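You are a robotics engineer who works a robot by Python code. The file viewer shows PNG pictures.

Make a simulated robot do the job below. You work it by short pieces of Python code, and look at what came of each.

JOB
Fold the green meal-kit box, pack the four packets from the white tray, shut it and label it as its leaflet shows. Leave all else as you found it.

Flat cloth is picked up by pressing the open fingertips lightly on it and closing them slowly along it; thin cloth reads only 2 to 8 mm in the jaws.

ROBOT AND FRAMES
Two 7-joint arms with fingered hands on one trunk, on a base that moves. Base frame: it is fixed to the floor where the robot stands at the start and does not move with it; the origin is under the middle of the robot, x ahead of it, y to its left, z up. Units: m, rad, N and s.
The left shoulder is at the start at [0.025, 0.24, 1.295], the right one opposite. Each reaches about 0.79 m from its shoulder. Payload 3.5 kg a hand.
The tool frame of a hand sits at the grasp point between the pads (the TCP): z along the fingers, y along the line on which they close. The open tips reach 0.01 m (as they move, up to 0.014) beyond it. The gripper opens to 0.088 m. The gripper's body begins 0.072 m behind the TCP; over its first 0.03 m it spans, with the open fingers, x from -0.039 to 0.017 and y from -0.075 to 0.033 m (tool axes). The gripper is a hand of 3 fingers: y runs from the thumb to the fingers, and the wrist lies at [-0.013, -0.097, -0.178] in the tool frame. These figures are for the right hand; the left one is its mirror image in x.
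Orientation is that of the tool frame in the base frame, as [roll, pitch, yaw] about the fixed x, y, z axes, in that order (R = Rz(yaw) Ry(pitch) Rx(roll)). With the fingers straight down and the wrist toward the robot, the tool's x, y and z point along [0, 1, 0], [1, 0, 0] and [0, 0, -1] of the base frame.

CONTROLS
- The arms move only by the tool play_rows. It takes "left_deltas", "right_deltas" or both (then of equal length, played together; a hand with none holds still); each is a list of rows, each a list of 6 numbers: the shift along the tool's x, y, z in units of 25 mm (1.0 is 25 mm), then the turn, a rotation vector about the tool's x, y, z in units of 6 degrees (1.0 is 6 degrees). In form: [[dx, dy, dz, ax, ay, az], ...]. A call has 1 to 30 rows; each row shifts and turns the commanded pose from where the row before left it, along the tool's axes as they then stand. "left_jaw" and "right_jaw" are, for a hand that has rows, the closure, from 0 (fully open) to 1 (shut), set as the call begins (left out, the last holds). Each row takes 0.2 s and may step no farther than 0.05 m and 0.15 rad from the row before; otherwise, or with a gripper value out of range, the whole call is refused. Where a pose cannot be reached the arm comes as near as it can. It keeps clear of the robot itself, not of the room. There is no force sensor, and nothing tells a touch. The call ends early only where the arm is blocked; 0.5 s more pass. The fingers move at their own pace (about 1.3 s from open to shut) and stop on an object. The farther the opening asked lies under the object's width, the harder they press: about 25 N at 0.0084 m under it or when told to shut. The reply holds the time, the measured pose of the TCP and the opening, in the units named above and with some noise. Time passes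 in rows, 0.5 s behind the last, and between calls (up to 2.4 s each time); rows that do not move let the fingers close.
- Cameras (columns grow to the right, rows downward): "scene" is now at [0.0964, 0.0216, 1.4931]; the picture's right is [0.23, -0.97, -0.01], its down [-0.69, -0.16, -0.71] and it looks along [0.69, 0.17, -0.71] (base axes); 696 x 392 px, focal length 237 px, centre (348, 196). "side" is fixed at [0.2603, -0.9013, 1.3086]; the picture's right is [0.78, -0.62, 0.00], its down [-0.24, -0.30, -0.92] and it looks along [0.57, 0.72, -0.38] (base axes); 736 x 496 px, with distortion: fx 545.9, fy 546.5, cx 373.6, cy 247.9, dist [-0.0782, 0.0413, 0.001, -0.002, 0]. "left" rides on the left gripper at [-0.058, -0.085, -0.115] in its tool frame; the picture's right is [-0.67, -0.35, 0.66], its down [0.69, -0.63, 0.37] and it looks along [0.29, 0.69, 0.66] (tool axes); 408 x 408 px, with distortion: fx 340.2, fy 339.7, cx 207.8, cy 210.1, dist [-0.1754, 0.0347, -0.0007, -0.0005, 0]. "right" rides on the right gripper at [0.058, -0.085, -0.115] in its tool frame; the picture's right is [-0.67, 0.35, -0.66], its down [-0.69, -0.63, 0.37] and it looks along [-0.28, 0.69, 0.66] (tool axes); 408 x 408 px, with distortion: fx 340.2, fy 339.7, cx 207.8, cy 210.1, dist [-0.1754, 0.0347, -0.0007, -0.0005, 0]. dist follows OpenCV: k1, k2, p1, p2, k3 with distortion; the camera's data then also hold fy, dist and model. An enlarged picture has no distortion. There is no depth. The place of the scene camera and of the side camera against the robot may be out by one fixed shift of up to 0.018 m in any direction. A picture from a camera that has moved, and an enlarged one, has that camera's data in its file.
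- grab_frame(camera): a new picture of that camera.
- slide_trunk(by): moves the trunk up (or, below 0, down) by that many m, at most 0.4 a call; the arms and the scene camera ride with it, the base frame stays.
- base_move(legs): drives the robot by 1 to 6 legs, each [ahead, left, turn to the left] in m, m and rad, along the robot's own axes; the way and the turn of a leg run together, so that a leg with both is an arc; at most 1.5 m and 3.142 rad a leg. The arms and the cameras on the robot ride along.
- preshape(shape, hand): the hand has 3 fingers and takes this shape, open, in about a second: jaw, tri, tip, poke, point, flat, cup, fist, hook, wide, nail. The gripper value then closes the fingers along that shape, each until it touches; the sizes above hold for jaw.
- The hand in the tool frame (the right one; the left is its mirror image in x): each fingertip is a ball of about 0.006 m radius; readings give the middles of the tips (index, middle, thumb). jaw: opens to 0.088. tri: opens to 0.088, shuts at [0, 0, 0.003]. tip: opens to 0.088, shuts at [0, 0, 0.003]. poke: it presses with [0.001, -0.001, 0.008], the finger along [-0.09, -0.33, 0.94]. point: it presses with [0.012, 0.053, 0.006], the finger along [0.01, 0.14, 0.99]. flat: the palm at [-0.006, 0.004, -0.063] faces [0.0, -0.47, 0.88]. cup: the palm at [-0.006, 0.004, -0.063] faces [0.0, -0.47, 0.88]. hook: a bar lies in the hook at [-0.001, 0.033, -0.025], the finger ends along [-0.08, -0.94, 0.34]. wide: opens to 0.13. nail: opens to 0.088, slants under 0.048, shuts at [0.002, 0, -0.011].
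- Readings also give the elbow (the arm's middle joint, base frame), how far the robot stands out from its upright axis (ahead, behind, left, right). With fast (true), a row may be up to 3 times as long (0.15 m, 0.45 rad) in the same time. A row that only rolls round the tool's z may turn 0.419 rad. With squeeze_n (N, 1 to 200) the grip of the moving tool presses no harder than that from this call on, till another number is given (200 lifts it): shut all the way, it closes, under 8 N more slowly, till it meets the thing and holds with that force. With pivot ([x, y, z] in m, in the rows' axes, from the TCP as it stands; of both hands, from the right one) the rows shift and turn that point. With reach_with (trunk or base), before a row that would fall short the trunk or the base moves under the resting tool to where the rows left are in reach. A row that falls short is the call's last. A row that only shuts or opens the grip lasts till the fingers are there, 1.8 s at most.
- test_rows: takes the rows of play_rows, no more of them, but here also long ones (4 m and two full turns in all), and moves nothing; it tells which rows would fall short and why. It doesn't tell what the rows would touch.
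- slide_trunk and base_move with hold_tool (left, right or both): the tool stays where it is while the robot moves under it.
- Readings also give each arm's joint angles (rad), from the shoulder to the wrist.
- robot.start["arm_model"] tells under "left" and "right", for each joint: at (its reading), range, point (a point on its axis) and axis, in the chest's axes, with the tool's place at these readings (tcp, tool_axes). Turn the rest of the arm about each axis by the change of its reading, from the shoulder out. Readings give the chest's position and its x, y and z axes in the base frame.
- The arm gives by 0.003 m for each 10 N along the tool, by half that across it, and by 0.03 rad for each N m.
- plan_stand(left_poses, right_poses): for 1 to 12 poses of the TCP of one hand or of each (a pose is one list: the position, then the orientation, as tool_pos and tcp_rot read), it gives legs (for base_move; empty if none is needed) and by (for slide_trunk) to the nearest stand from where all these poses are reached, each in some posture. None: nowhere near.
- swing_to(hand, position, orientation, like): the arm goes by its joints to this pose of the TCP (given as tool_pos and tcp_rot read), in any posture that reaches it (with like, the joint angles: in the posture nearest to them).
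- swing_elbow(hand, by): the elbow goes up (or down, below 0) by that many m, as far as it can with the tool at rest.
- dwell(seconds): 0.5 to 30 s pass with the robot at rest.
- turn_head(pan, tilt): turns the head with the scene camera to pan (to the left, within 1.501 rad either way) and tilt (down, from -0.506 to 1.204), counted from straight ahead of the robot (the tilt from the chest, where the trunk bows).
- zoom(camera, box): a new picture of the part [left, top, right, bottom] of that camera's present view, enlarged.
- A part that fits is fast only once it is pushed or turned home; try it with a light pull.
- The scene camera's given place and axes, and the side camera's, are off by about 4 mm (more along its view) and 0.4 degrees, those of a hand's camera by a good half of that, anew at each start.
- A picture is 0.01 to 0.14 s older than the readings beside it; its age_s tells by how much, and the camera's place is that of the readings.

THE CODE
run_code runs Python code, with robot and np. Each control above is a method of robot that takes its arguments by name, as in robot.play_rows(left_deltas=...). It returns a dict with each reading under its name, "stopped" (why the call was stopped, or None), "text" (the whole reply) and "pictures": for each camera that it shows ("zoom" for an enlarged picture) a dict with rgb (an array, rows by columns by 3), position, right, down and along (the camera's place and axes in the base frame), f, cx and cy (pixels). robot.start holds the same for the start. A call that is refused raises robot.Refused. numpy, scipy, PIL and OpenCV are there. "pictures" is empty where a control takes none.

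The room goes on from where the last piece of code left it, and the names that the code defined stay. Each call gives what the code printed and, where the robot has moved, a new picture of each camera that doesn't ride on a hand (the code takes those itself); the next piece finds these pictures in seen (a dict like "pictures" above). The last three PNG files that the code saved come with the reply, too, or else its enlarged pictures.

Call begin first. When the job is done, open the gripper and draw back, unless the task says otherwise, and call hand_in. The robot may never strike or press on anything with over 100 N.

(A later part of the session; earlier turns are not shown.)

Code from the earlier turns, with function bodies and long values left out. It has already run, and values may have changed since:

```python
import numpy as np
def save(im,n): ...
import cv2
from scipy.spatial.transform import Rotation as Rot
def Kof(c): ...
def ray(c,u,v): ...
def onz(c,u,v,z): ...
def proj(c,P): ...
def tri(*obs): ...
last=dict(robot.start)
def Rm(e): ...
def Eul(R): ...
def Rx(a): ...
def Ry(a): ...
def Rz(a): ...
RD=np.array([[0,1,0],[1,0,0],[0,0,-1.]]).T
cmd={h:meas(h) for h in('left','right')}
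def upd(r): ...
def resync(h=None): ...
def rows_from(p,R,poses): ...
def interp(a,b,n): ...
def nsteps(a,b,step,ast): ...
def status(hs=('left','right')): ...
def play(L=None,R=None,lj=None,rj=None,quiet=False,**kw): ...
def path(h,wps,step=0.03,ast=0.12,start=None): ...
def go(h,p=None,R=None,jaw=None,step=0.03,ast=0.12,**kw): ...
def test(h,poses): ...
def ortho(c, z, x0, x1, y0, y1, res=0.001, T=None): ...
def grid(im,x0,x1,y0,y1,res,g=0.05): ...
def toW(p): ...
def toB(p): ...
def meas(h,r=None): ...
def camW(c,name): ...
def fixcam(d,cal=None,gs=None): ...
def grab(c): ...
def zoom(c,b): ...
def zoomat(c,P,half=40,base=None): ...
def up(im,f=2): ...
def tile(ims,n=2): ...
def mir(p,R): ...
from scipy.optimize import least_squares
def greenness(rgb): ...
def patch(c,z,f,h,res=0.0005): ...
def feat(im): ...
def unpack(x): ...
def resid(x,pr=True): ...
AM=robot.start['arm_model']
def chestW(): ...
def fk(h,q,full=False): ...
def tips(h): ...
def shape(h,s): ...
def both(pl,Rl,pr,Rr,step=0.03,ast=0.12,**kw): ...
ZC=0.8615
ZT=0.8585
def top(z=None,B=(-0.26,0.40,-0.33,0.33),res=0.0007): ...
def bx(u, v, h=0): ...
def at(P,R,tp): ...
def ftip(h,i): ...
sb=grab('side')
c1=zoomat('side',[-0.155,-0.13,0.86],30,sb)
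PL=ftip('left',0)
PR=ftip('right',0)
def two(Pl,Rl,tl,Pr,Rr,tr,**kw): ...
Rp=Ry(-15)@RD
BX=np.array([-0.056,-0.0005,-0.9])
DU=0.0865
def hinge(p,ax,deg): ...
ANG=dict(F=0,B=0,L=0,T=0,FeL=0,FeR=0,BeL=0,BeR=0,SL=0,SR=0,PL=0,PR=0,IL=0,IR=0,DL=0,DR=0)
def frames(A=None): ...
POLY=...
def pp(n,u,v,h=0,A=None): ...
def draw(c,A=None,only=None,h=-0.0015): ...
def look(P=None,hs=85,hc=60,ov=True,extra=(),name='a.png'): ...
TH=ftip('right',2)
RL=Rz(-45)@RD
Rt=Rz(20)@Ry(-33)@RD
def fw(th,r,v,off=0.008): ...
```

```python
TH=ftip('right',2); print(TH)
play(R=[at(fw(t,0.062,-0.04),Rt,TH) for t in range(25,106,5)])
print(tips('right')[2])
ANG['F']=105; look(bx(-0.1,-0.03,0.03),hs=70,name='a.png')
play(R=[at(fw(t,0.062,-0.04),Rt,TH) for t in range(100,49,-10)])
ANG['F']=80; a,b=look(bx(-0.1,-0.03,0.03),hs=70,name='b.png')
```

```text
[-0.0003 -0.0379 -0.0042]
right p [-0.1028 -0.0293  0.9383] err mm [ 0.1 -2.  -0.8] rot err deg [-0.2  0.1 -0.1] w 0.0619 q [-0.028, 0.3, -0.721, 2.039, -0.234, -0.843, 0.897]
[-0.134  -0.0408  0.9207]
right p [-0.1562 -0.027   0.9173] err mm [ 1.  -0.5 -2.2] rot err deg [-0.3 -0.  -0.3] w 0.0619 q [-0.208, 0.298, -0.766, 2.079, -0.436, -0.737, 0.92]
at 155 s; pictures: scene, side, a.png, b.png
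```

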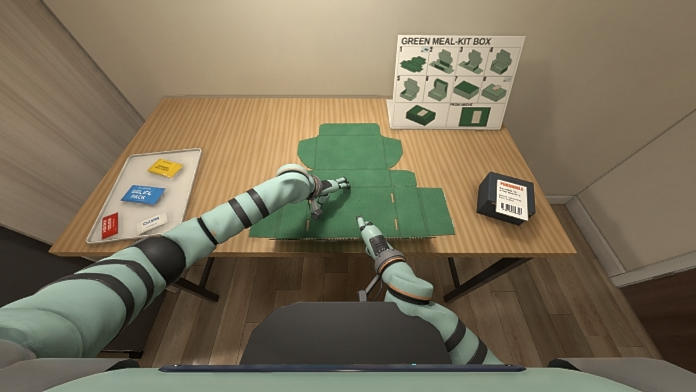

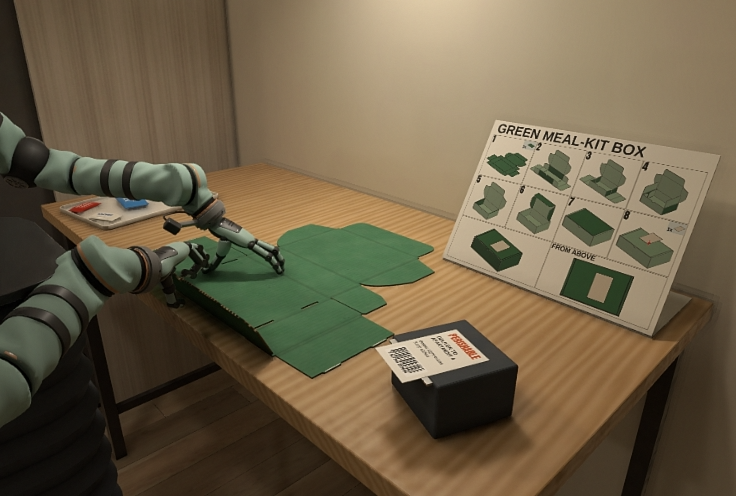

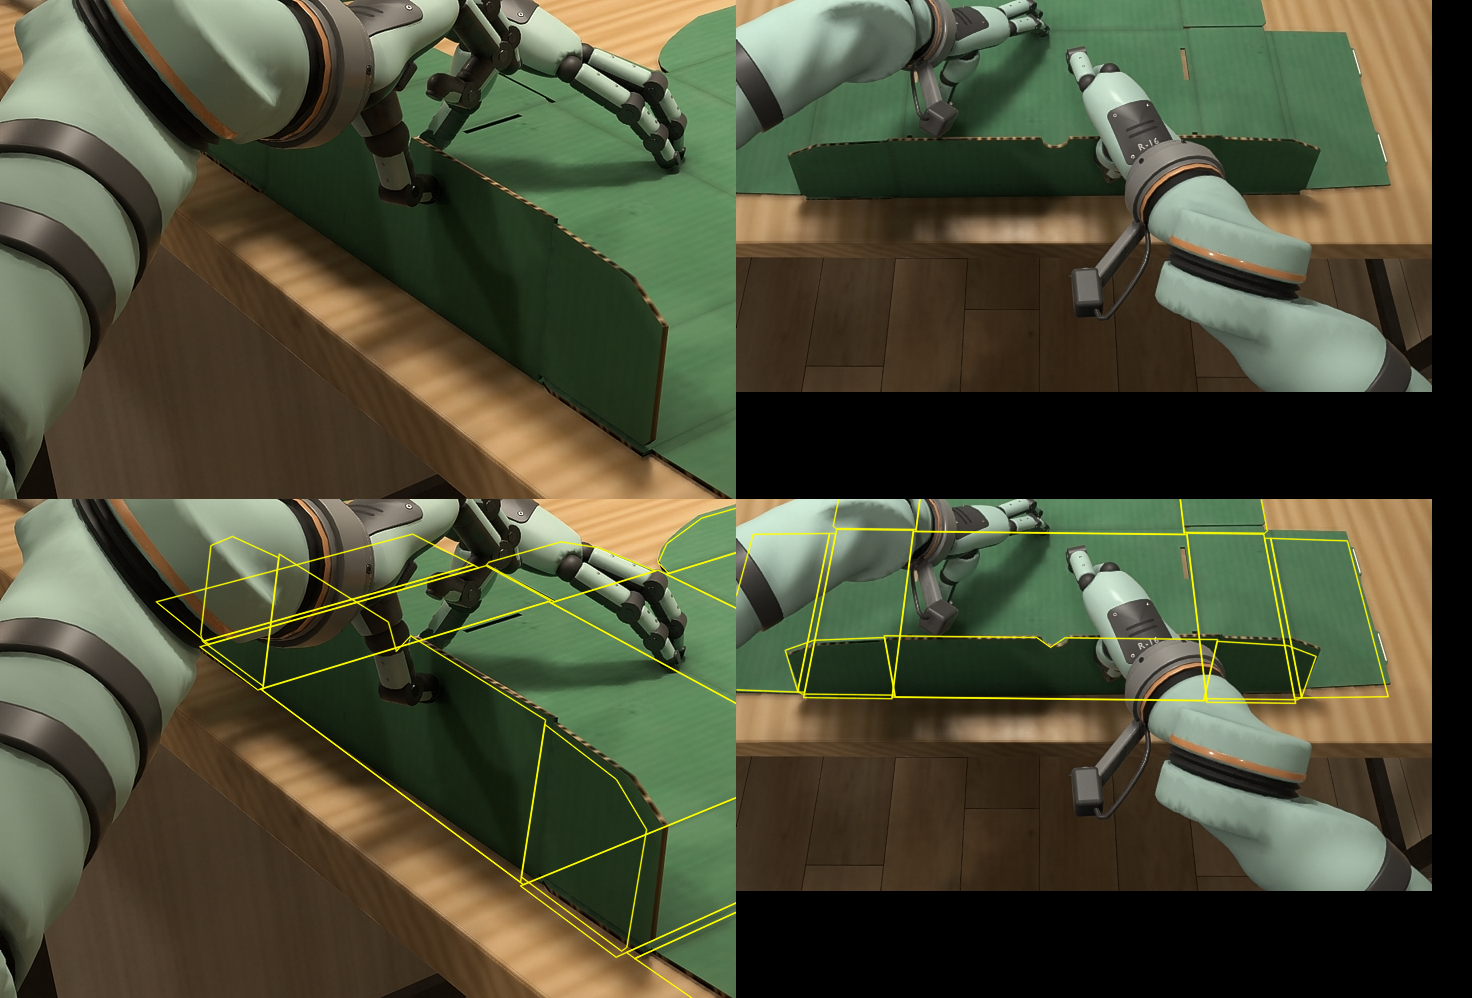

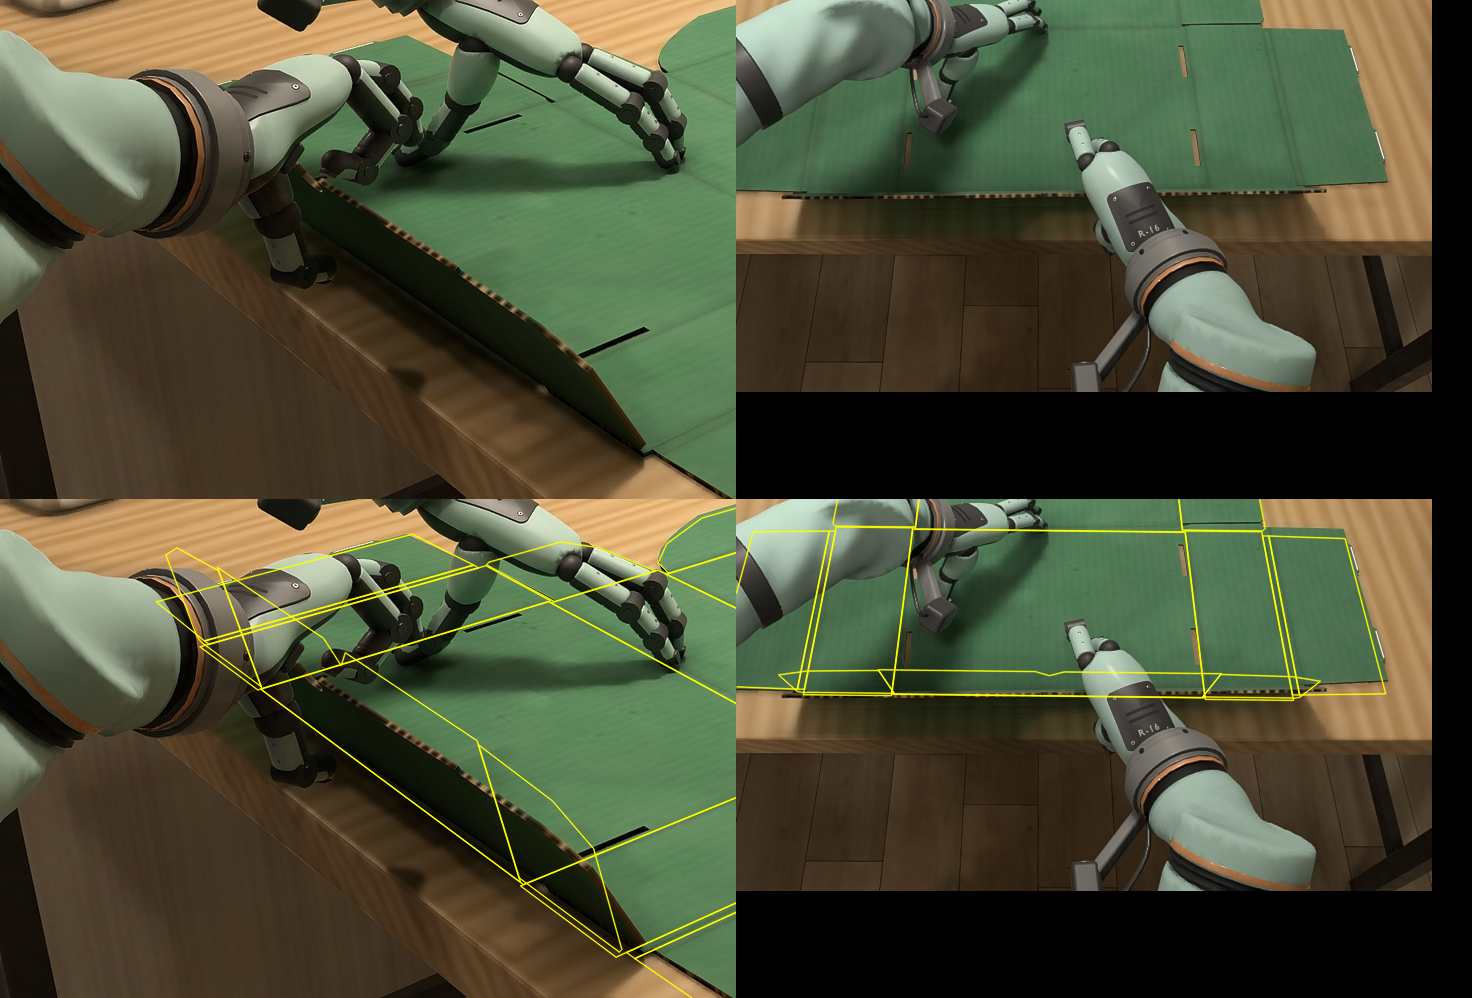

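```python
def fit(obs,free,base=True):
    # obs: (cam,panel,u,v,h,px,py)
    global BX
    B0=BX.copy()
    def f(x):
        global BX
        if base: BX=np.array([x[0]/1000,x[1]/1000,x[2]])
        A={k:x[3+i] for i,k in enumerate(free)}; T=frames(A)
        r=[]
        for c,n,u,v,h,px,py in obs:
            P=(T[n]@[u,v,h,1])[:3]; r+=list((proj(c,P)[0]-[px,py])*np.linalg.norm(P-c['position'])/c['f']*1000)
        return np.r_[r,0.01*(x-x0)]
    x0=np.r_[BX[0]*1000,BX[1]*1000,BX[2],[ANG[k] for k in free]]
    s=least_squares(f,x0); r=f(s.x)
    for i,k in enumerate(free): ANG[k]=round(float(s.x[3+i]),1)
    print('BX',BX,{k:ANG[k] for k in free},'res mm',np.round(r[:2*len(obs)],1))
SLOT=[(u,v) for v in(0.1262,-0.1262) for u in(-0.0455,0.0455)]
def slotfit(cams,which=range(4),show=False):
    obs=[]
    for c in cams:
        for i in which:
            u,v=SLOT[i]; T=(bx(0,0,0),Rz(BX[2]))
            im=ortho(c,0,u-0.035,u+0.035,v-0.018,v+0.018,0.0005,T); g=greenness(im)
            t=np.ones((96,30),np.float32); t[12:84,10:20]=0
            m=cv2.matchTemplate(g,t,cv2.TM_CCOEFF_NORMED); _,s,_,l=cv2.minMaxLoc(m)
            if s>0.7:
                P=bx(u+0.035-(l[1]+47.5)*0.0005,v+0.018-(l[0]+14.5)*0.0005); obs.append((c,'0',u,v,0,*proj(c,P)[0]))
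    print(len(obs),'slots')
    if len(obs)>=2: fit(obs,[])
slotfit([a,b])
go('left',cmd['left'][0]+[0,0,-0.002])
play(R=[at(fw(t,0.062,-0.03),Rt,TH) for t in range(55,136,5)])
print(tips('right')[2])
ANG['F']=135; a,b=look(bx(-0.1,-0.03,0.03),hs=70,name='a.png')
play(R=[at(fw(t,0.062,-0.03),Rt,TH) for t in range(130,59,-10)])
ANG['F']=90; a,b=look(bx(-0.1,-0.03,0.03),hs=70,name='b.png')
```

```text
3 slots
BX [-0.0527 -0.0026  0.5392] {} res mm [-0.   0.1 -0.1 -0.3  0.1  0.2]
left p [-0.0184  0.0591  0.8565] err mm [1.6 0.2 6.5] rot err deg [-0.4 -1.   0.4] w 0.1294 q [0.611, 0.433, -0.873, 1.436, 0.918, -0.988, 0.365]
right p [-0.0692 -0.0211  0.9266] err mm [-0.4 -0.  -0. ] rot err deg [-0.1  0.4 -0.2] w 0.0622 q [0.056, 0.258, -0.691, 1.911, -0.211, -0.798, 0.887]
[-0.1006 -0.031   0.9084]
right p [-0.1441 -0.0221  0.9239] err mm [ 0.8 -0.3 -2.9] rot err deg [-0.2 -0.1  0. ] w 0.0622 q [-0.168, 0.281, -0.764, 2.073, -0.391, -0.775, 0.904]
at 162 s; pictures: scene, side, a.png, b.png
```

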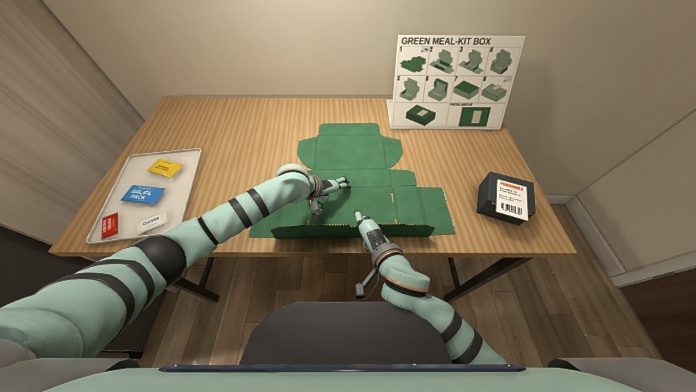

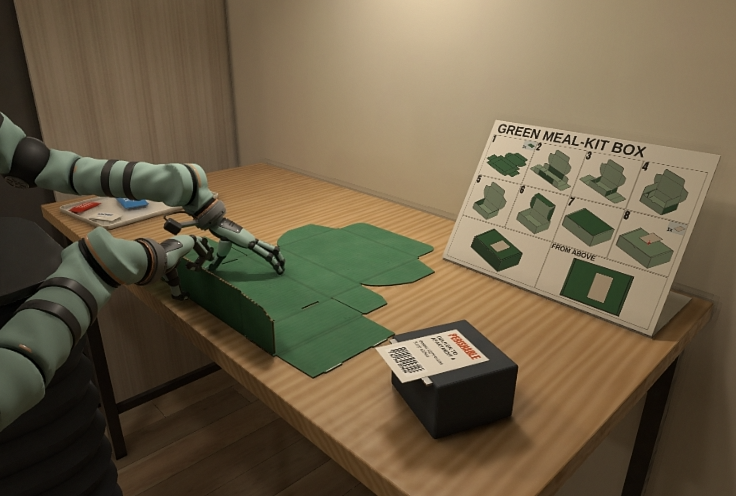

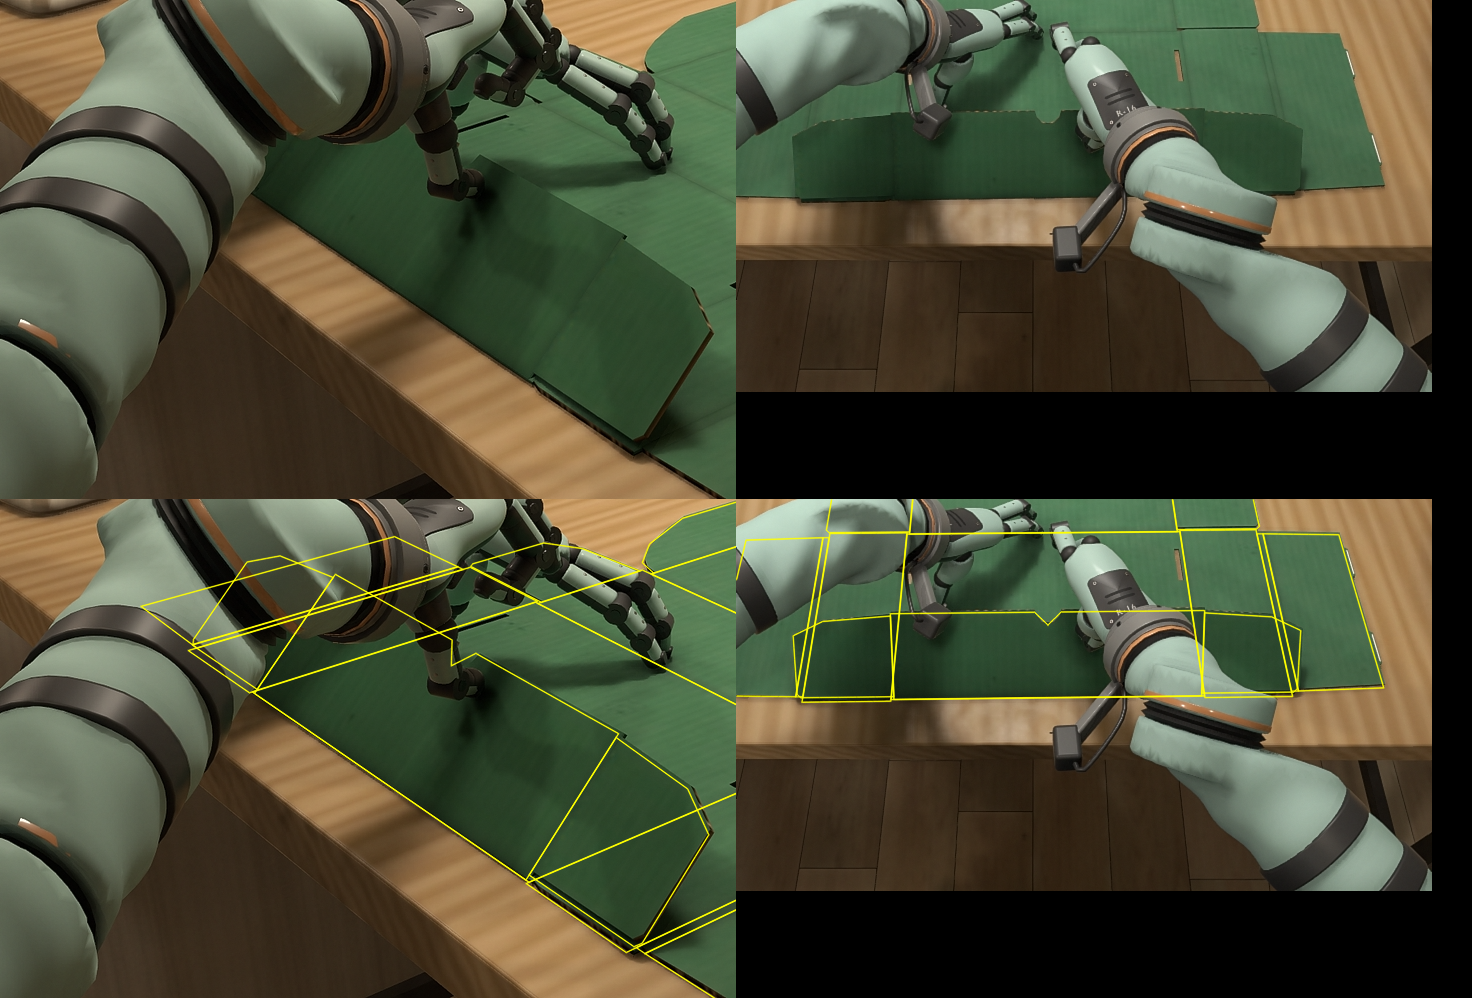

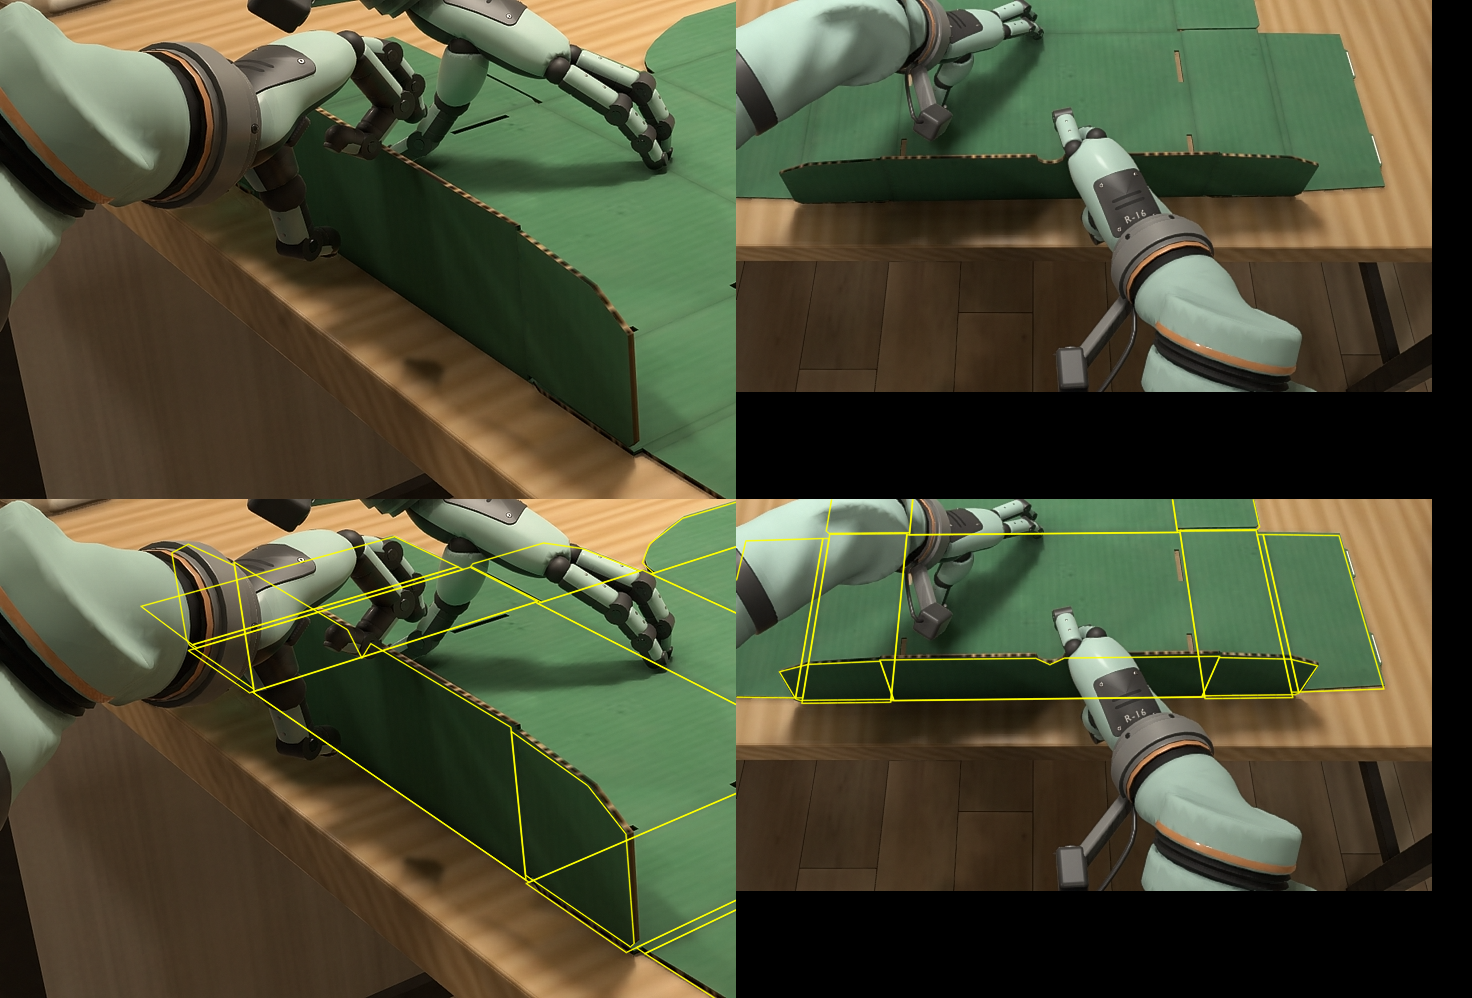

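```python
ANG['F']=91
both(cmd['left'][0]+[0,0,0.11],None,cmd['right'][0]+[-0.01,0,0.08],None)
both([-0.12,0.25,1.02],RD,[-0.14,-0.2,1.04],RD)
def chestAt(rb):
    R=Rz(rb[2])@Ry(1.3); return np.array([rb[0],rb[1],0])+Rz(rb[2])@np.array([-0.026,0,1.293+(rb[3] if len(rb)>3 else 0)]),R
def robW():
    x,y,h=last['robot x, y, heading']; p=toW([x,y,0]); return np.array([p[0],p[1],np.degrees(h)-5.7])
AX={h:np.array(AM[h]['axis'])/np.linalg.norm(AM[h]['axis'],axis=1)[:,None] for h in AM}
def rod(a,t):
    K=np.array([[0,-a[2],a[1]],[a[2],0,-a[0]],[-a[1],a[0],0]]); return np.eye(3)+np.sin(t)*K+(1-np.cos(t))*K@K
def fk(h,q,full=False,ch=None):
    m=AM[h]; R=np.eye(3); t=np.zeros(3); pts=[]; axs=[]
    for i in range(7):
        a=AX[h][i]; p=np.array(m['point'][i]); pts.append(R@p+t); axs.append(R@a)
        Q=rod(a,q[i]-m['at'][i]); t=t+R@(p-Q@p); R=R@Q
    cp,cR=ch or chestW()
    P=cR@(R@np.array(m['tcp'])+t)+cp; O=cR@R@np.array(m['tool_axes']).T
    if full: return P,O,np.array(pts)@cR.T+cp,np.array(axs)@cR.T
    return P,O
def ik(h,p,R,q0=None,ch=None,it=60):
    q=np.array(last[h+'_joint angles'] if q0 is None else q0,float); rg=np.array(AM[h]['range'])
    for _ in range(it):
        P,O,pts,axs=fk(h,q,True,ch); e=np.r_[p-P,0.2*Rot.from_matrix(R@O.T).as_rotvec()]
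        if np.linalg.norm(e)<2e-4: break
        J=np.vstack([np.cross(axs,P-pts).T,0.2*axs.T]); Wt=np.array([1,0.6,0.6,1,1,1,1.])
        Jw=J*Wt; dq=Wt*(Jw.T@np.linalg.solve(Jw@Jw.T+1e-4*np.eye(6),e))
        q=np.clip(q+dq*min(1,0.3/abs(dq).max()),rg[:,0]+0.03,rg[:,1]-0.03)
    return q,np.linalg.norm(e),pts
def reach(h,poses,rb=None,q0=None,every=1):
    ch=chestAt(rb) if rb is not None else None; q=q0
    for i,(p,R) in enumerate(poses):
        q,e,pts=ik(h,p,R,q,ch)
        if i%every==0 or e>0.002: print(i,np.round(q,2),'e %.3f'%e,'elbow',np.round(pts[3],3),'wrist',np.round(pts[5],3))
print(robW(),chestW()[0],chestAt(robW())[0])
s=grab('side'); c=grab('scene')
d1=zoom('side',[360,300,540,450]); d2=zoom('scene',[455,150,565,235]); t2=zoom('scene',[70,135,230,255])
save(tile([d1,d2,t2,s]),'a.png')
for px in[(118,470),(100,380),(75,300),(70,265)]:
    o,d=ray(s,*px); t=((robW()[:2]-o[:2])@d[:2])/(d[:2]@d[:2]); P=o+d*t; print(px,P,np.linalg.norm(P[:2]-robW()[:2]))
```

```text
left p [-0.0202  0.0579  0.9572] err mm [-0.2 -1.  -2.8] rot err deg [ 0.1 -0.3 -0.2] w 0.1291 q [0.716, 0.532, -0.81, 1.705, 1.105, -1.312, 0.588]
right p [-0.1516 -0.0235  1.0056] err mm [ 3.3 -1.6 -1.2] rot err deg [-0.2 -0.  -0.1] w 0.0622 q [-0.129, 0.26, -0.764, 2.337, -0.145, -1.098, 0.799]
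left p [-0.1208  0.2503  1.0184] err mm [-0.8  0.3 -1.6] rot err deg [ 0.1 -0.5 -0.1] w 0.1291 q [0.291, 0.981, -0.487, 2.391, 1.068, -1.82, 1.553]
right p [-0.1381 -0.2008  1.0397] err mm [ 1.9 -0.8 -0.3] rot err deg [ 0.1 -0.3  0. ] w 0.0622 q [0.126, 0.215, -0.112, 2.468, 1.038, -2.428, 1.204]
[-0.4886  0.009  -0.085 ] [-0.5155  0.0134  1.2937] [-0.5146  0.009   1.293 ]
(118, 470) [-0.3263 -0.0278  0.6417] 0.1664799956873404
(100, 380) [-0.3221 -0.0298  0.8144] 0.17099892133931202
(75, 300) [-0.3297 -0.0262  0.9484] 0.16279793162060227
(70, 265) [-0.3265 -0.0277  1.0005] 0.16622755787152896
at 167 s; pictures: scene, side, a.png
```

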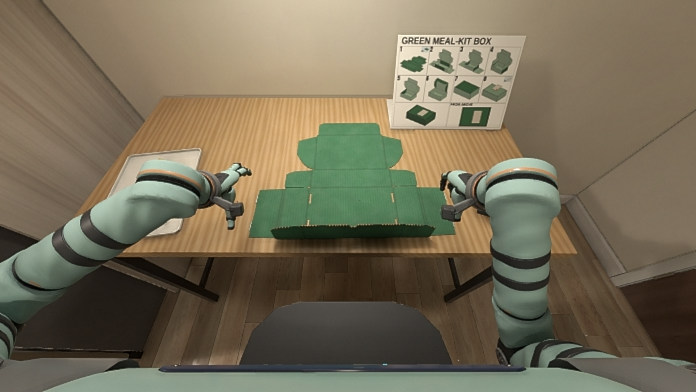

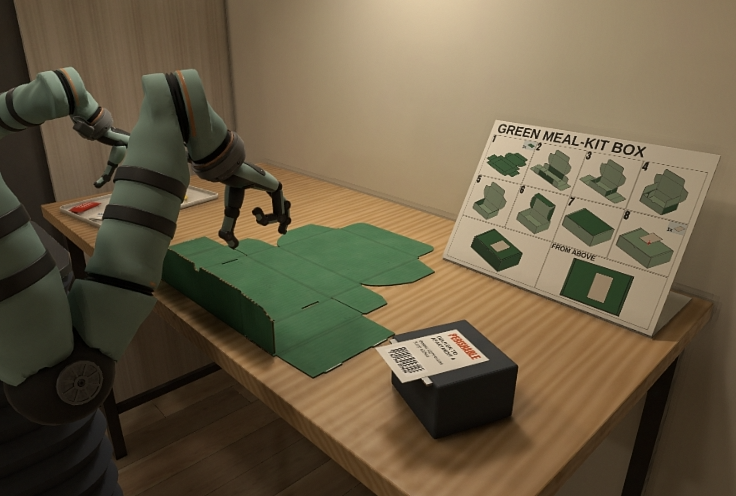

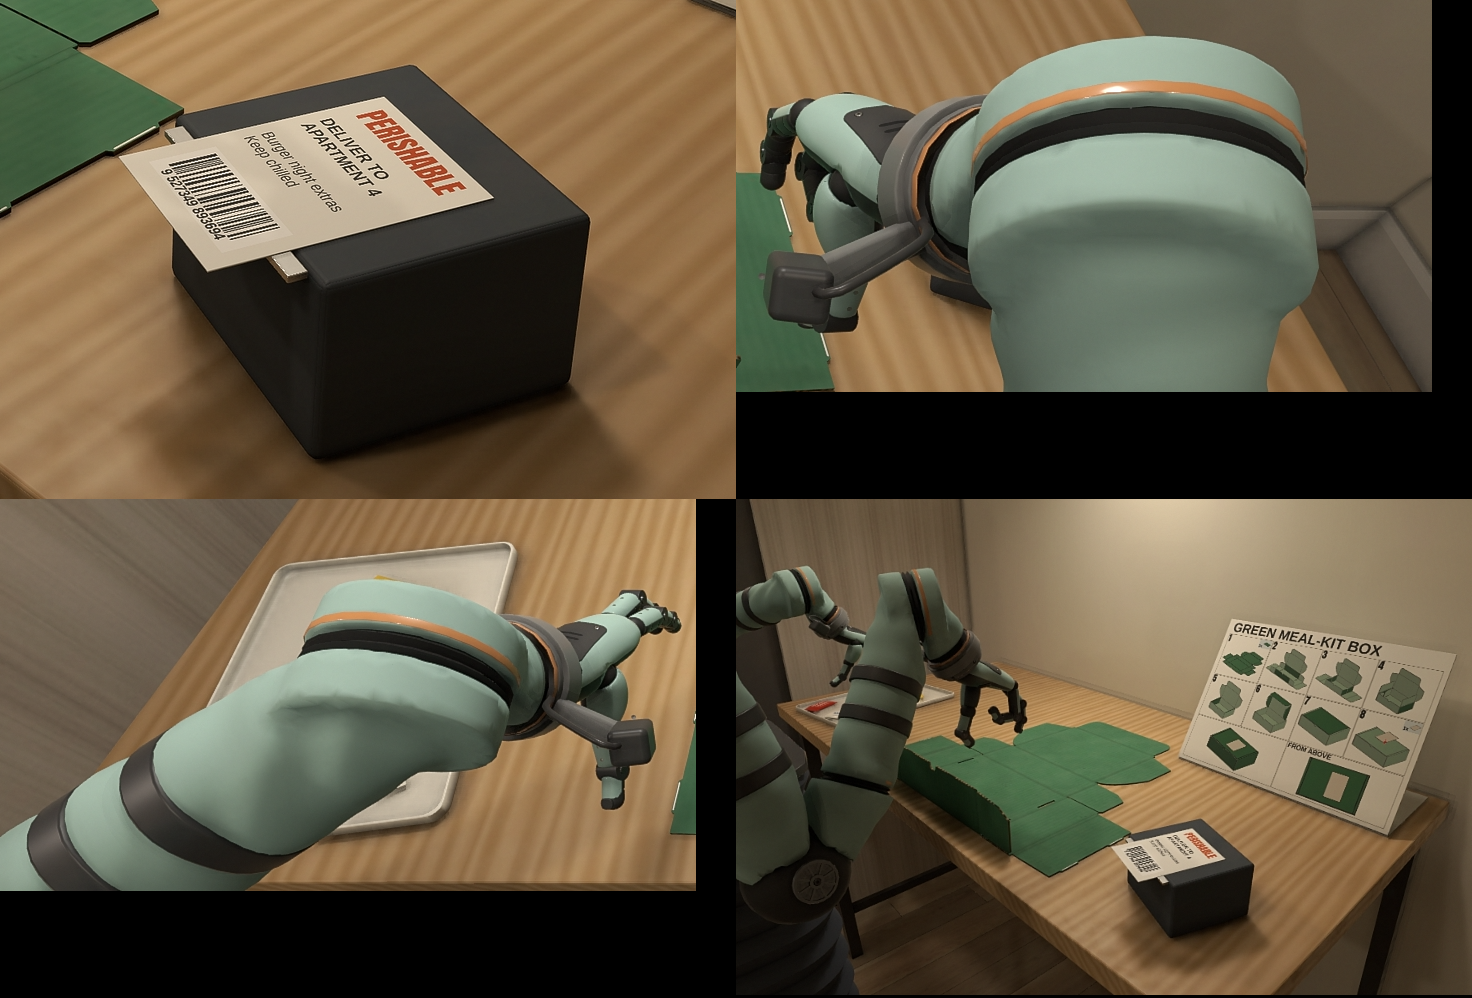

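```python
for px in[(318,459),(570,384),(173,275)]: print(onz(d1,*px,ZT))
for zz in(0.925,0.93,0.935): print(zz,[onz(d1,*px,zz)[:2] for px in[(325,285),(590,218),(413,66),(178,115)]])
print('label',[onz(d1,*px,0.931)[:2] for px in[(119,156),(208,271),(494,197),(385,97)]])
print('tray',[onz(t2,*px,0.87)[:2] for px in[(512,543-499),(275,567-499),(445,815-499)]])
TH=np.array([0,-0.0369,-0.0039])
def lidpose(th,u=0.205,v=-0.13,roll=None,yaw=65,tilt=25):
    P=pp('B',u,v,-0.0095,{'B':th}); roll=max(0,th-30) if roll is None else roll
    return at(P,Ry(-roll)@Rz(yaw)@Ry(-tilt)@RD,TH)
poses=[lidpose(0,v=-0.18)]+[lidpose(t) for t in range(0,111,10)]
for rb in([-0.41,-0.1,15],[-0.42,-0.08,25],[-0.40,0,0]):
    print(rb); reach('right',poses,rb,every=2)
    reach('left',[(bx(0.06,0.0,-0.008),Rz(-20)@RD),(bx(0.12,0.0,-0.008),Rz(-20)@RD),(bx(-0.02,0.2,-0.008),Rz(-80)@RD)],rb)
```

```text
[-0.1001 -0.48    0.8585]
[-0.0027 -0.5197  0.8585]
[-0.0607 -0.3722  0.8585]
0.925 [array([-0.0938, -0.4736]), array([ 0.0055, -0.5149]), array([ 0.0479, -0.4047]), array([-0.0506, -0.3635])]
0.93 [array([-0.0992, -0.4777]), array([-0.0013, -0.5185]), array([ 0.0406, -0.4097]), array([-0.0566, -0.3691])]
0.935 [array([-0.1046, -0.4818]), array([-0.008, -0.522]), array([ 0.0333, -0.4147]), array([-0.0626, -0.3747])]
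label [array([-0.0948, -0.375 ]), array([-0.1227, -0.4462]), array([-0.0162, -0.488 ]), array([ 0.0112, -0.4178])]
tray [array([0.1967, 0.5243]), array([0.1617, 0.7584]), array([-0.123 ,  0.4705])]
[-0.41, -0.1, 15]
0 [ 0.45  0.41 -0.21  1.04  1.77 -0.95 -1.05] e 0.000 elbow [-0.155 -0.384  1.054] wrist [ 0.111 -0.302  0.984]
2 [ 0.49  0.36 -0.26  1.1   1.63 -0.89 -0.9 ] e 0.000 elbow [-0.149 -0.365  1.054] wrist [ 0.111 -0.252  1.005]
4 [ 0.45  0.41 -0.27  1.31  1.53 -0.93 -0.67] e 0.000 elbow [-0.156 -0.384  1.053] wrist [ 0.099 -0.252  1.045]
6 [ 0.26  0.41 -0.26  1.65  1.31 -0.73 -0.82] e 0.000 elbow [-0.209 -0.406  1.029] wrist [ 0.032 -0.252  1.055]
8 [ 0.07  0.39 -0.3   1.86  1.24 -0.48 -1.22] e 0.000 elbow [-0.266 -0.42   1.013] wrist [-0.035 -0.252  1.043]
10 [-0.1   0.37 -0.37  1.92  1.94 -0.28 -2.37] e 0.000 elbow [-0.32  -0.429  1.009] wrist [-0.093 -0.253  1.008]
12 [-0.3   0.02 -0.16  1.83  2.29 -0.85 -2.97] e 0.000 elbow [-0.404 -0.347  0.999] wrist [-0.136 -0.253  0.955]
0 [ 0.65  0.35 -1.06  1.53  0.66 -1.13  0.93] e 0.000 elbow [-0.282  0.244  1.068] wrist [-0.079  0.043  1.031]
1 [ 0.8   0.26 -1.07  1.24  0.76 -0.98  0.8 ] e 0.000 elbow [-0.239  0.218  1.093] wrist [-0.02   0.044  1.031]
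2 [ 0.68  0.88 -1.07  1.43  2.07 -1.1  -1.04] e 0.000 elbow [-0.33   0.373  1.147] wrist [-0.079  0.295  1.031]
[-0.42, -0.08, 25]
0 [ 0.24  0.53 -0.03  1.2   1.81 -0.96 -1.02] e 0.000 elbow [-0.157 -0.383  1.046] wrist [ 0.111 -0.302  0.984]
2 [ 0.29  0.49 -0.09  1.28  1.65 -0.91 -0.85] e 0.000 elbow [-0.15  -0.366  1.044] wrist [ 0.111 -0.252  1.005]
4 [ 0.24  0.54 -0.09  1.47  1.57 -0.95 -0.64] e 0.000 elbow [-0.156 -0.384  1.047] wrist [ 0.099 -0.252  1.045]
6 [ 0.06  0.51 -0.07  1.77  1.36 -0.73 -0.83] e 0.000 elbow [-0.21  -0.405  1.03 ] wrist [ 0.032 -0.252  1.055]
8 [-0.13  0.46 -0.11  1.96  1.34 -0.45 -1.28] e 0.000 elbow [-0.267 -0.419  1.022] wrist [-0.035 -0.252  1.043]
10 [-0.3   0.34 -0.13  2.01  2.03 -0.38 -2.42] e 0.000 elbow [-0.334 -0.409  1.015] wrist [-0.093 -0.253  1.008]
12 [-0.43  0.    0.02  1.91  2.37 -0.91 -2.97] e 0.000 elbow [-0.406 -0.334  1.009] wrist [-0.136 -0.253  0.955]
0 [ 0.81  0.13 -1.18  1.27  0.72 -1.02  0.83] e 0.000 elbow [-0.296  0.224  1.086] wrist [-0.079  0.043  1.031]
1 [ 0.97 -0.01 -1.19  0.87  0.87 -0.82  0.62] e 0.000 elbow [-0.254  0.183  1.12 ] wrist [-0.02   0.044  1.031]
2 [ 0.84  0.6  -1.13  1.2   2.09 -1.21 -1.06] e 0.000 elbow [-0.341  0.35   1.135] wrist [-0.079  0.295  1.031]
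[-0.4, 0, 0]
0 [ 0.76  0.3  -0.18  0.53  1.96 -1.22 -1.34] e 0.000 elbow [-0.151 -0.291  1.101] wrist [ 0.111 -0.302  0.984]
2 [ 0.7   0.26 -0.23  0.76  1.83 -1.13 -1.16] e 0.000 elbow [-0.164 -0.282  1.085] wrist [ 0.11  -0.252  1.005]
4 [ 0.62  0.31 -0.25  1.04  1.75 -1.16 -0.91] e 0.000 elbow [-0.182 -0.303  1.074] wrist [ 0.099 -0.252  1.045]
6 [ 0.39  0.33 -0.22  1.46  1.65 -0.99 -1.1 ] e 0.000 elbow [-0.246 -0.322  1.037] wrist [ 0.032 -0.252  1.055]
8 [ 0.17  0.3  -0.19  1.7   1.7  -0.86 -1.52] e 0.000 elbow [-0.312 -0.321  1.011] wrist [-0.035 -0.252  1.043]
10 [-0.03  0.22 -0.16  1.8   1.99 -0.86 -2.15] e 0.000 elbow [-0.376 -0.301  0.997] wrist [-0.093 -0.253  1.008]
12 [-0.17  0.12 -0.11  1.73  2.36 -1.12 -2.73] e 0.000 elbow [-0.42  -0.273  0.994] wrist [-0.136 -0.253  0.955]
0 [ 0.57  0.34 -1.07  1.63  0.52 -1.36  1.31] e 0.000 elbow [-0.207  0.3    1.053] wrist [-0.079  0.043  1.031]
1 [ 0.71  0.31 -1.06  1.41  0.59 -1.2   1.21] e 0.000 elbow [-0.172  0.283  1.077] wrist [-0.02   0.044  1.031]
2 [ 0.58  1.1  -1.22  1.84  1.67 -0.66 -0.63] e 0.000 elbow [-0.244  0.482  1.173] wrist [-0.079  0.295  1.031]
at 167 s; pictures: none, as the robot has not moved
```

```python
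MI=(0.008,0.025,-0.069); MM=(-0.012,0.030,-0.067); CM=(0.004,-0.026,-0.072)
TUCK=[MM,(-0.010,0.030,-0.026),(-0.008,0.004,-0.025),(-0.007,-0.004,-0.041)]
HS={'jaw0':([MI,(0.007,0.041,-0.034),(0.006,0.046,-0.011),(0.005,0.049,0.002)],[MM,(-0.011,0.055,-0.034),(-0.010,0.056,-0.009),(-0.009,0.05,0.003)],[CM,(0.002,-0.035,-0.042),(0,-0.044,-0.013),(0,-0.05,0.001)]),
'jaw1':([MI,(0.007,0.030,-0.029),(0.006,0.017,-0.007),(0.005,0.006,0.003)],[MM,(-0.011,0.033,-0.026),(-0.010,0.018,-0.005),(-0.009,0.006,0.003)],[CM,(0.002,-0.022,-0.041),(0,-0.012,-0.012),(0,-0.007,0.003)]),
'nail3':([MI,(0.004,0.047,-0.040),(0.001,0.046,-0.015),(0,0.037,-0.002)],TUCK,[CM,(0.002,-0.040,-0.047),(0,-0.0526,-0.014),(0,-0.037,-0.004)]),
'poke':([MI,(0.005,0.016,-0.031),(0.003,0.006,-0.010),(0.001,0.0,0.003)],TUCK,[CM,(0.004,-0.036,-0.043),(0.005,-0.015,-0.022),(0.0055,-0.002,-0.036)]),
'point':([MI,(0.010,0.046,-0.036),(0.011,0.051,-0.014),(0.0115,0.052,0)],[MM,(-0.010,0.021,-0.026),(-0.008,-0.004,-0.031),(-0.007,-0.006,-0.047)],[CM,(0.010,-0.014,-0.043),(0.013,0.009,-0.027),(0.015,0.026,-0.023)]),
'flat':([MI,(0.009,0.058,-0.048),(0.010,0.073,-0.031),(0.010,0.080,-0.020)],[MM,(-0.010,0.063,-0.040),(-0.009,0.080,-0.025),(-0.009,0.088,-0.016)],[CM,(0.022,0.005,-0.062),(0.03,0.033,-0.048),(0.034,0.048,-0.040)]),
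'hook':([MI,(0.008,0.048,-0.040),(0.007,0.041,-0.017),(0.007,0.0275,-0.0144)],[MM,(-0.010,0.058,-0.034),(-0.009,0.046,-0.011),(-0.009,0.031,-0.0084)],[CM,(0.024,0.002,-0.060),(0.036,0.028,-0.044),(0.042,0.041,-0.035)]),
'wide':([MI,(0.007,0.055,-0.046),(0.007,0.066,-0.026),(0.006,0.070,-0.012)],[MM,(-0.011,0.066,-0.045),(-0.010,0.074,-0.024),(-0.010,0.071,-0.011)],[CM,(0.002,-0.038,-0.044),(0,-0.055,-0.018),(0,-0.071,-0.0128)])}
def handS(sh,h):
    S=[];N=[]
    def cap(a,b,r0,r1,n,name):
        for t in np.linspace(0,1,n): S.append(np.r_[np.array(a)*(1-t)+np.array(b)*t,r0+(r1-r0)*t]); N.append(name)
    if isinstance(sh,float): ch=(1-sh)*np.array(HS['jaw0'])+sh*np.array(HS['jaw1'])
    else: ch=HS[sh]
    for c,nm in zip(ch,('idx','mid','thb')):
        cap(c[0],c[1],0.012 if nm=='thb' else 0.008,0.010 if nm=='thb' else 0.0075,5,nm+'1'); cap(c[1],c[2],0.008,0.007,4,nm+'2'); cap(c[2],c[3],0.007,0.0065,3,nm+'T')
    for x in(-0.012,0.006): cap((x,0.022,-0.073),(x-0.004,-0.04,-0.098),0.012,0.017,6,'palm')
    for a in np.arange(0,6.28,0.785):
        for c0,rr in(((-0.013,-0.052,-0.113),0.025),): S.append(np.r_[np.array(c0)+rr*(np.cos(a)*np.array([1,0,0])+np.sin(a)*np.array([0,0.785,-0.62])),0.013]); N.append('ring')
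    cap((-0.013,-0.075,-0.145),(-0.013,-0.097,-0.178),0.04,0.052,3,'wrist')
    cap((0.02,-0.07,-0.13),(0.058,-0.09,-0.122),0.01,0.01,3,'cam'); S.append([0.062,-0.092,-0.122,0.02]); N.append('cam')
    S=np.array(S)
    if h=='left': S[:,0]*=-1
    return S,N
def polyd(P,poly):
    poly=np.array(poly); a=poly; b=np.roll(poly,-1,0); d=b-a
    t=np.clip(((P[:,None,:2]-a)*d).sum(-1)/(d*d).sum(-1),0,1); e=np.linalg.norm(P[:,None,:2]-a-t[...,None]*d,axis=-1).min(1)
    x,y=P[:,0:1],P[:,1:2]
    ins=((((a[:,1]>y)!=(b[:,1]>y))&(x<d[:,0]*(y-a[:,1])/(d[:,1]+1e-12)+a[:,0])).sum(1)%2)==1
    e[ins]=0; return np.hypot(e,P[:,2]+0.0015)-0.0015
def boxd(P,c,yaw,half):
    q=np.abs((P-c)@Rz(yaw))-half; return np.linalg.norm(np.maximum(q,0),axis=1)+np.minimum(q.max(1),0)
def wS(h,sh,pose,pts=None):
    S,N=handS(sh,h); P=S[:,:3]@pose[1].T+pose[0]; r=S[:,3]
    if pts is not None:
        F=np.linspace(pts[3],pts[5],8); P=np.vstack([P,F]); r=np.r_[r,np.linspace(0.058,0.045,8)]; N=N+['fore']*8
    return P,r,N
def clear(h,sh,pose,A=None,pts=None,thr=0.006,other=None):
    P,r,N=wS(h,sh,pose,pts); T=frames(A); out={}
    D={n:polyd((P-T[n][:3,3])@T[n][:3,:3],pl)-r for n,pl in POLY.items()}
    D['table']=boxd(P,np.array([0.2,0.1,ZT-0.015]),0,np.array([0.381,0.8,0.015]))-r
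    D['disp']=boxd(P,np.array([-0.037,-0.44,0.895]),-22,np.array([0.065,0.06,0.037]))-r
    if other is not None:
        Q,rq,_=wS(*other); D['other']=(np.linalg.norm(P[:,None]-Q,axis=-1)-rq).min(1)-r-0.01
    for n,d in D.items():
        for i in np.where(d<thr)[0]:
            k=N[i]+'-'+n; out[k]=min(out.get(k,99),int(round(d[i]*1000)))
    return out
def check(h,sh,poses,As=None,rb=None,q0=None,other=None,every=1,thr=0.006):
    ch=chestAt(rb) if rb is not None else None; q=q0
    for i,ps in enumerate(poses):
        q,e,pts=ik(h,ps[0],ps[1],q,ch)
        if i%every==0 or e>0.002: print(i,np.round(q,1),'FAIL %.3f'%e if e>0.002 else '',clear(h,sh,ps,As[i] if isinstance(As,list) else As,pts,thr,other))
    return q
def lidpose(th,u=0.205,v=-0.13):
    P=pp('B',u,v,-0.0095,{'B':th}); roll=np.interp(th,[0,20,110],[0,5,62]); yaw=np.interp(th,[0,50],[70,88]); tilt=np.interp(th,[0,50],[25,40])
    return at(P,Ry(-roll)@Rz(yaw)@Ry(-tilt)@RD,TH)
ths=list(range(0,111,10)); rb=[-0.41,-0.08,12]
hold=(bx(0.0,0.07,-0.008),Rz(-30)@RD)
check('right','nail3',[lidpose(t) for t in ths],[{'B':t,'DR':50} for t in ths],rb,other=('left','wide',hold))
check('left','wide',[hold]*len(ths),[{'B':t} for t in ths],rb,every=11)
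hold2=(bx(-0.01,0.09,-0.008),Rz(-70)@RD)
check('left','wide',[hold2]*len(ths),[{'B':t} for t in ths],rb,every=11)
```

```text
0 [ 0.6  0.3 -0.3  0.9  1.8 -1.  -1.2]  {'thbT-L': 4, 'thb1-DR': -9, 'thb2-DR': -7, 'thbT-DR': 4, 'thb2-table': -11, 'thbT-table': -13}
1 [ 0.6  0.3 -0.2  0.9  1.9 -1.1 -1.2]  {'thbT-L': 4, 'thb1-DR': -11, 'thb2-DR': -5, 'thbT-DR': 4}
2 [ 0.5  0.4 -0.2  1.   2.  -1.1 -1.2]  {'thbT-L': 4, 'thb1-DR': -10, 'thb2-DR': -3, 'thbT-DR': 4, 'palm-DR': 3}
3 [ 0.5  0.4 -0.2  1.1  2.  -1.2 -1.3]  {'thbT-L': 4, 'thb1-DR': -11, 'thb2-DR': 0, 'thbT-DR': 4, 'palm-DR': 1}
4 [ 0.4  0.4 -0.2  1.2  2.1 -1.2 -1.4]  {'thbT-L': 4, 'thb1-DR': -11, 'thb2-DR': 3, 'thbT-DR': 4, 'palm-DR': -4}
5 [ 0.4  0.4 -0.2  1.3  2.1 -1.3 -1.5]  {'thbT-L': 4, 'thb1-DR': -9, 'thbT-DR': 4, 'palm-DR': -8}
6 [ 0.3  0.4 -0.2  1.5  2.1 -1.2 -1.5]  {'thbT-L': 4, 'thb1-DR': -10, 'thbT-DR': 4, 'palm-DR': -10}
7 [ 0.2  0.4 -0.2  1.6  2.  -1.2 -1.6]  {'thbT-L': 4, 'midT-DR': 5, 'thb1-DR': -9, 'thbT-DR': 4, 'palm-DR': -12}
8 [ 0.1  0.4 -0.2  1.7  2.  -1.2 -1.7]  {'thbT-L': 4, 'midT-DR': 4, 'thb1-DR': -8, 'thbT-DR': 4, 'palm-DR': -11}
9 [ 0.1  0.4 -0.1  1.8  2.  -1.1 -1.8]  {'thbT-L': 4, 'midT-DR': 2, 'thb1-DR': -6, 'thbT-DR': 4, 'palm-DR': -11}
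10 [-0.   0.3 -0.2  1.9  1.9 -1.1 -1.9]  {'thbT-L': 4, 'midT-DR': 1, 'thb1-DR': -5, 'thbT-DR': 4, 'palm-DR': -14}
11 [-0.1  0.3 -0.2  1.9  2.  -1.1 -2.1]  {'mid2-L': 5, 'midT-L': 5, 'thbT-L': 4, 'midT-DR': -1, 'thb1-DR': -3, 'thbT-DR': 4, 'palm-DR': -14}
0 [ 0.4  0.6 -0.9  1.8  0.7 -1.1  0.7]  {'idxT-0': -2, 'midT-0': -3, 'thb2-0': 3, 'thbT-0': -2, 'idxT-table': 1, 'midT-table': 0, 'thbT-table': 1}
11 [ 0.4  0.6 -0.9  1.8  0.7 -1.1  0.7]  {'idxT-0': -2, 'midT-0': -3, 'thb2-0': 3, 'thbT-0': -2, 'mid1-B': 0, 'mid2-B': 0, 'midT-B': 2, 'idxT-table': 1, 'midT-table': 0, 'thbT-table': 1}
0 [ 0.5  0.7 -0.9  1.6  1.5 -1.  -0.4]  {'idxT-0': -2, 'midT-0': -3, 'thb2-SL': 3, 'thbT-SL': -2, 'idxT-table': 1, 'midT-table': 0, 'thbT-table': 1}
11 [ 0.5  0.7 -0.9  1.6  1.5 -1.  -0.4]  {'idxT-0': -2, 'midT-0': -3, 'thb2-SL': 3, 'thbT-SL': -2, 'wrist-DL': -3, 'fore-DL': 5, 'idxT-table': 1, 'midT-table': 0, 'thbT-table': 1}
at 167 s; pictures: none, as the robot has not moved
```

```python
def drive(x,y,hd):
    r0=robW(); d=Rz(-r0[2])@np.array([x-r0[0],y-r0[1],0]); th=np.radians(hd-r0[2])
    # arc leg: chord is turned by half the turn
    k=(th/2)/np.sin(th/2) if abs(th)>1e-3 else 1
    d=Rz(-np.degrees(th)/2)@d*k
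    r=upd(robot.base_move(legs=[[float(d[0]),float(d[1]),float(th)]]))
    if r['stopped']: print(r['text'])
    upd(robot.dwell(seconds=1)); resync(); print('robot',robW())
drive(-0.41,-0.07,12)
upd(robot.turn_head(pan=-0.12,tilt=1.0))
status()
a,b=look(bx(0.05,0,0.0),hs=100,hc=75); slotfit([a,b])
```

```text
robot [-0.4151 -0.0669 11.8325]
left p [-0.0987  0.2418  1.0184] err mm [ 0.2 -0.1  0. ] rot err deg [0.  0.1 0. ] w 0.1291 q [0.291, 0.981, -0.487, 2.391, 1.068, -1.82, 1.553]
right p [-0.0236 -0.2019  1.0393] err mm [ 0.2 -0.  -0.1] rot err deg [0. 0. 0.] w 0.0622 q [0.126, 0.211, -0.113, 2.466, 1.038, -2.436, 1.208]
5 slots
BX [-0.0502 -0.0029  0.6145] {} res mm [ 0.6 -1.5 -0.8  1.8  0.4 -1.9  0.1  2.   0.5 -1.2]
at 171 s; pictures: scene, side, a.png
```

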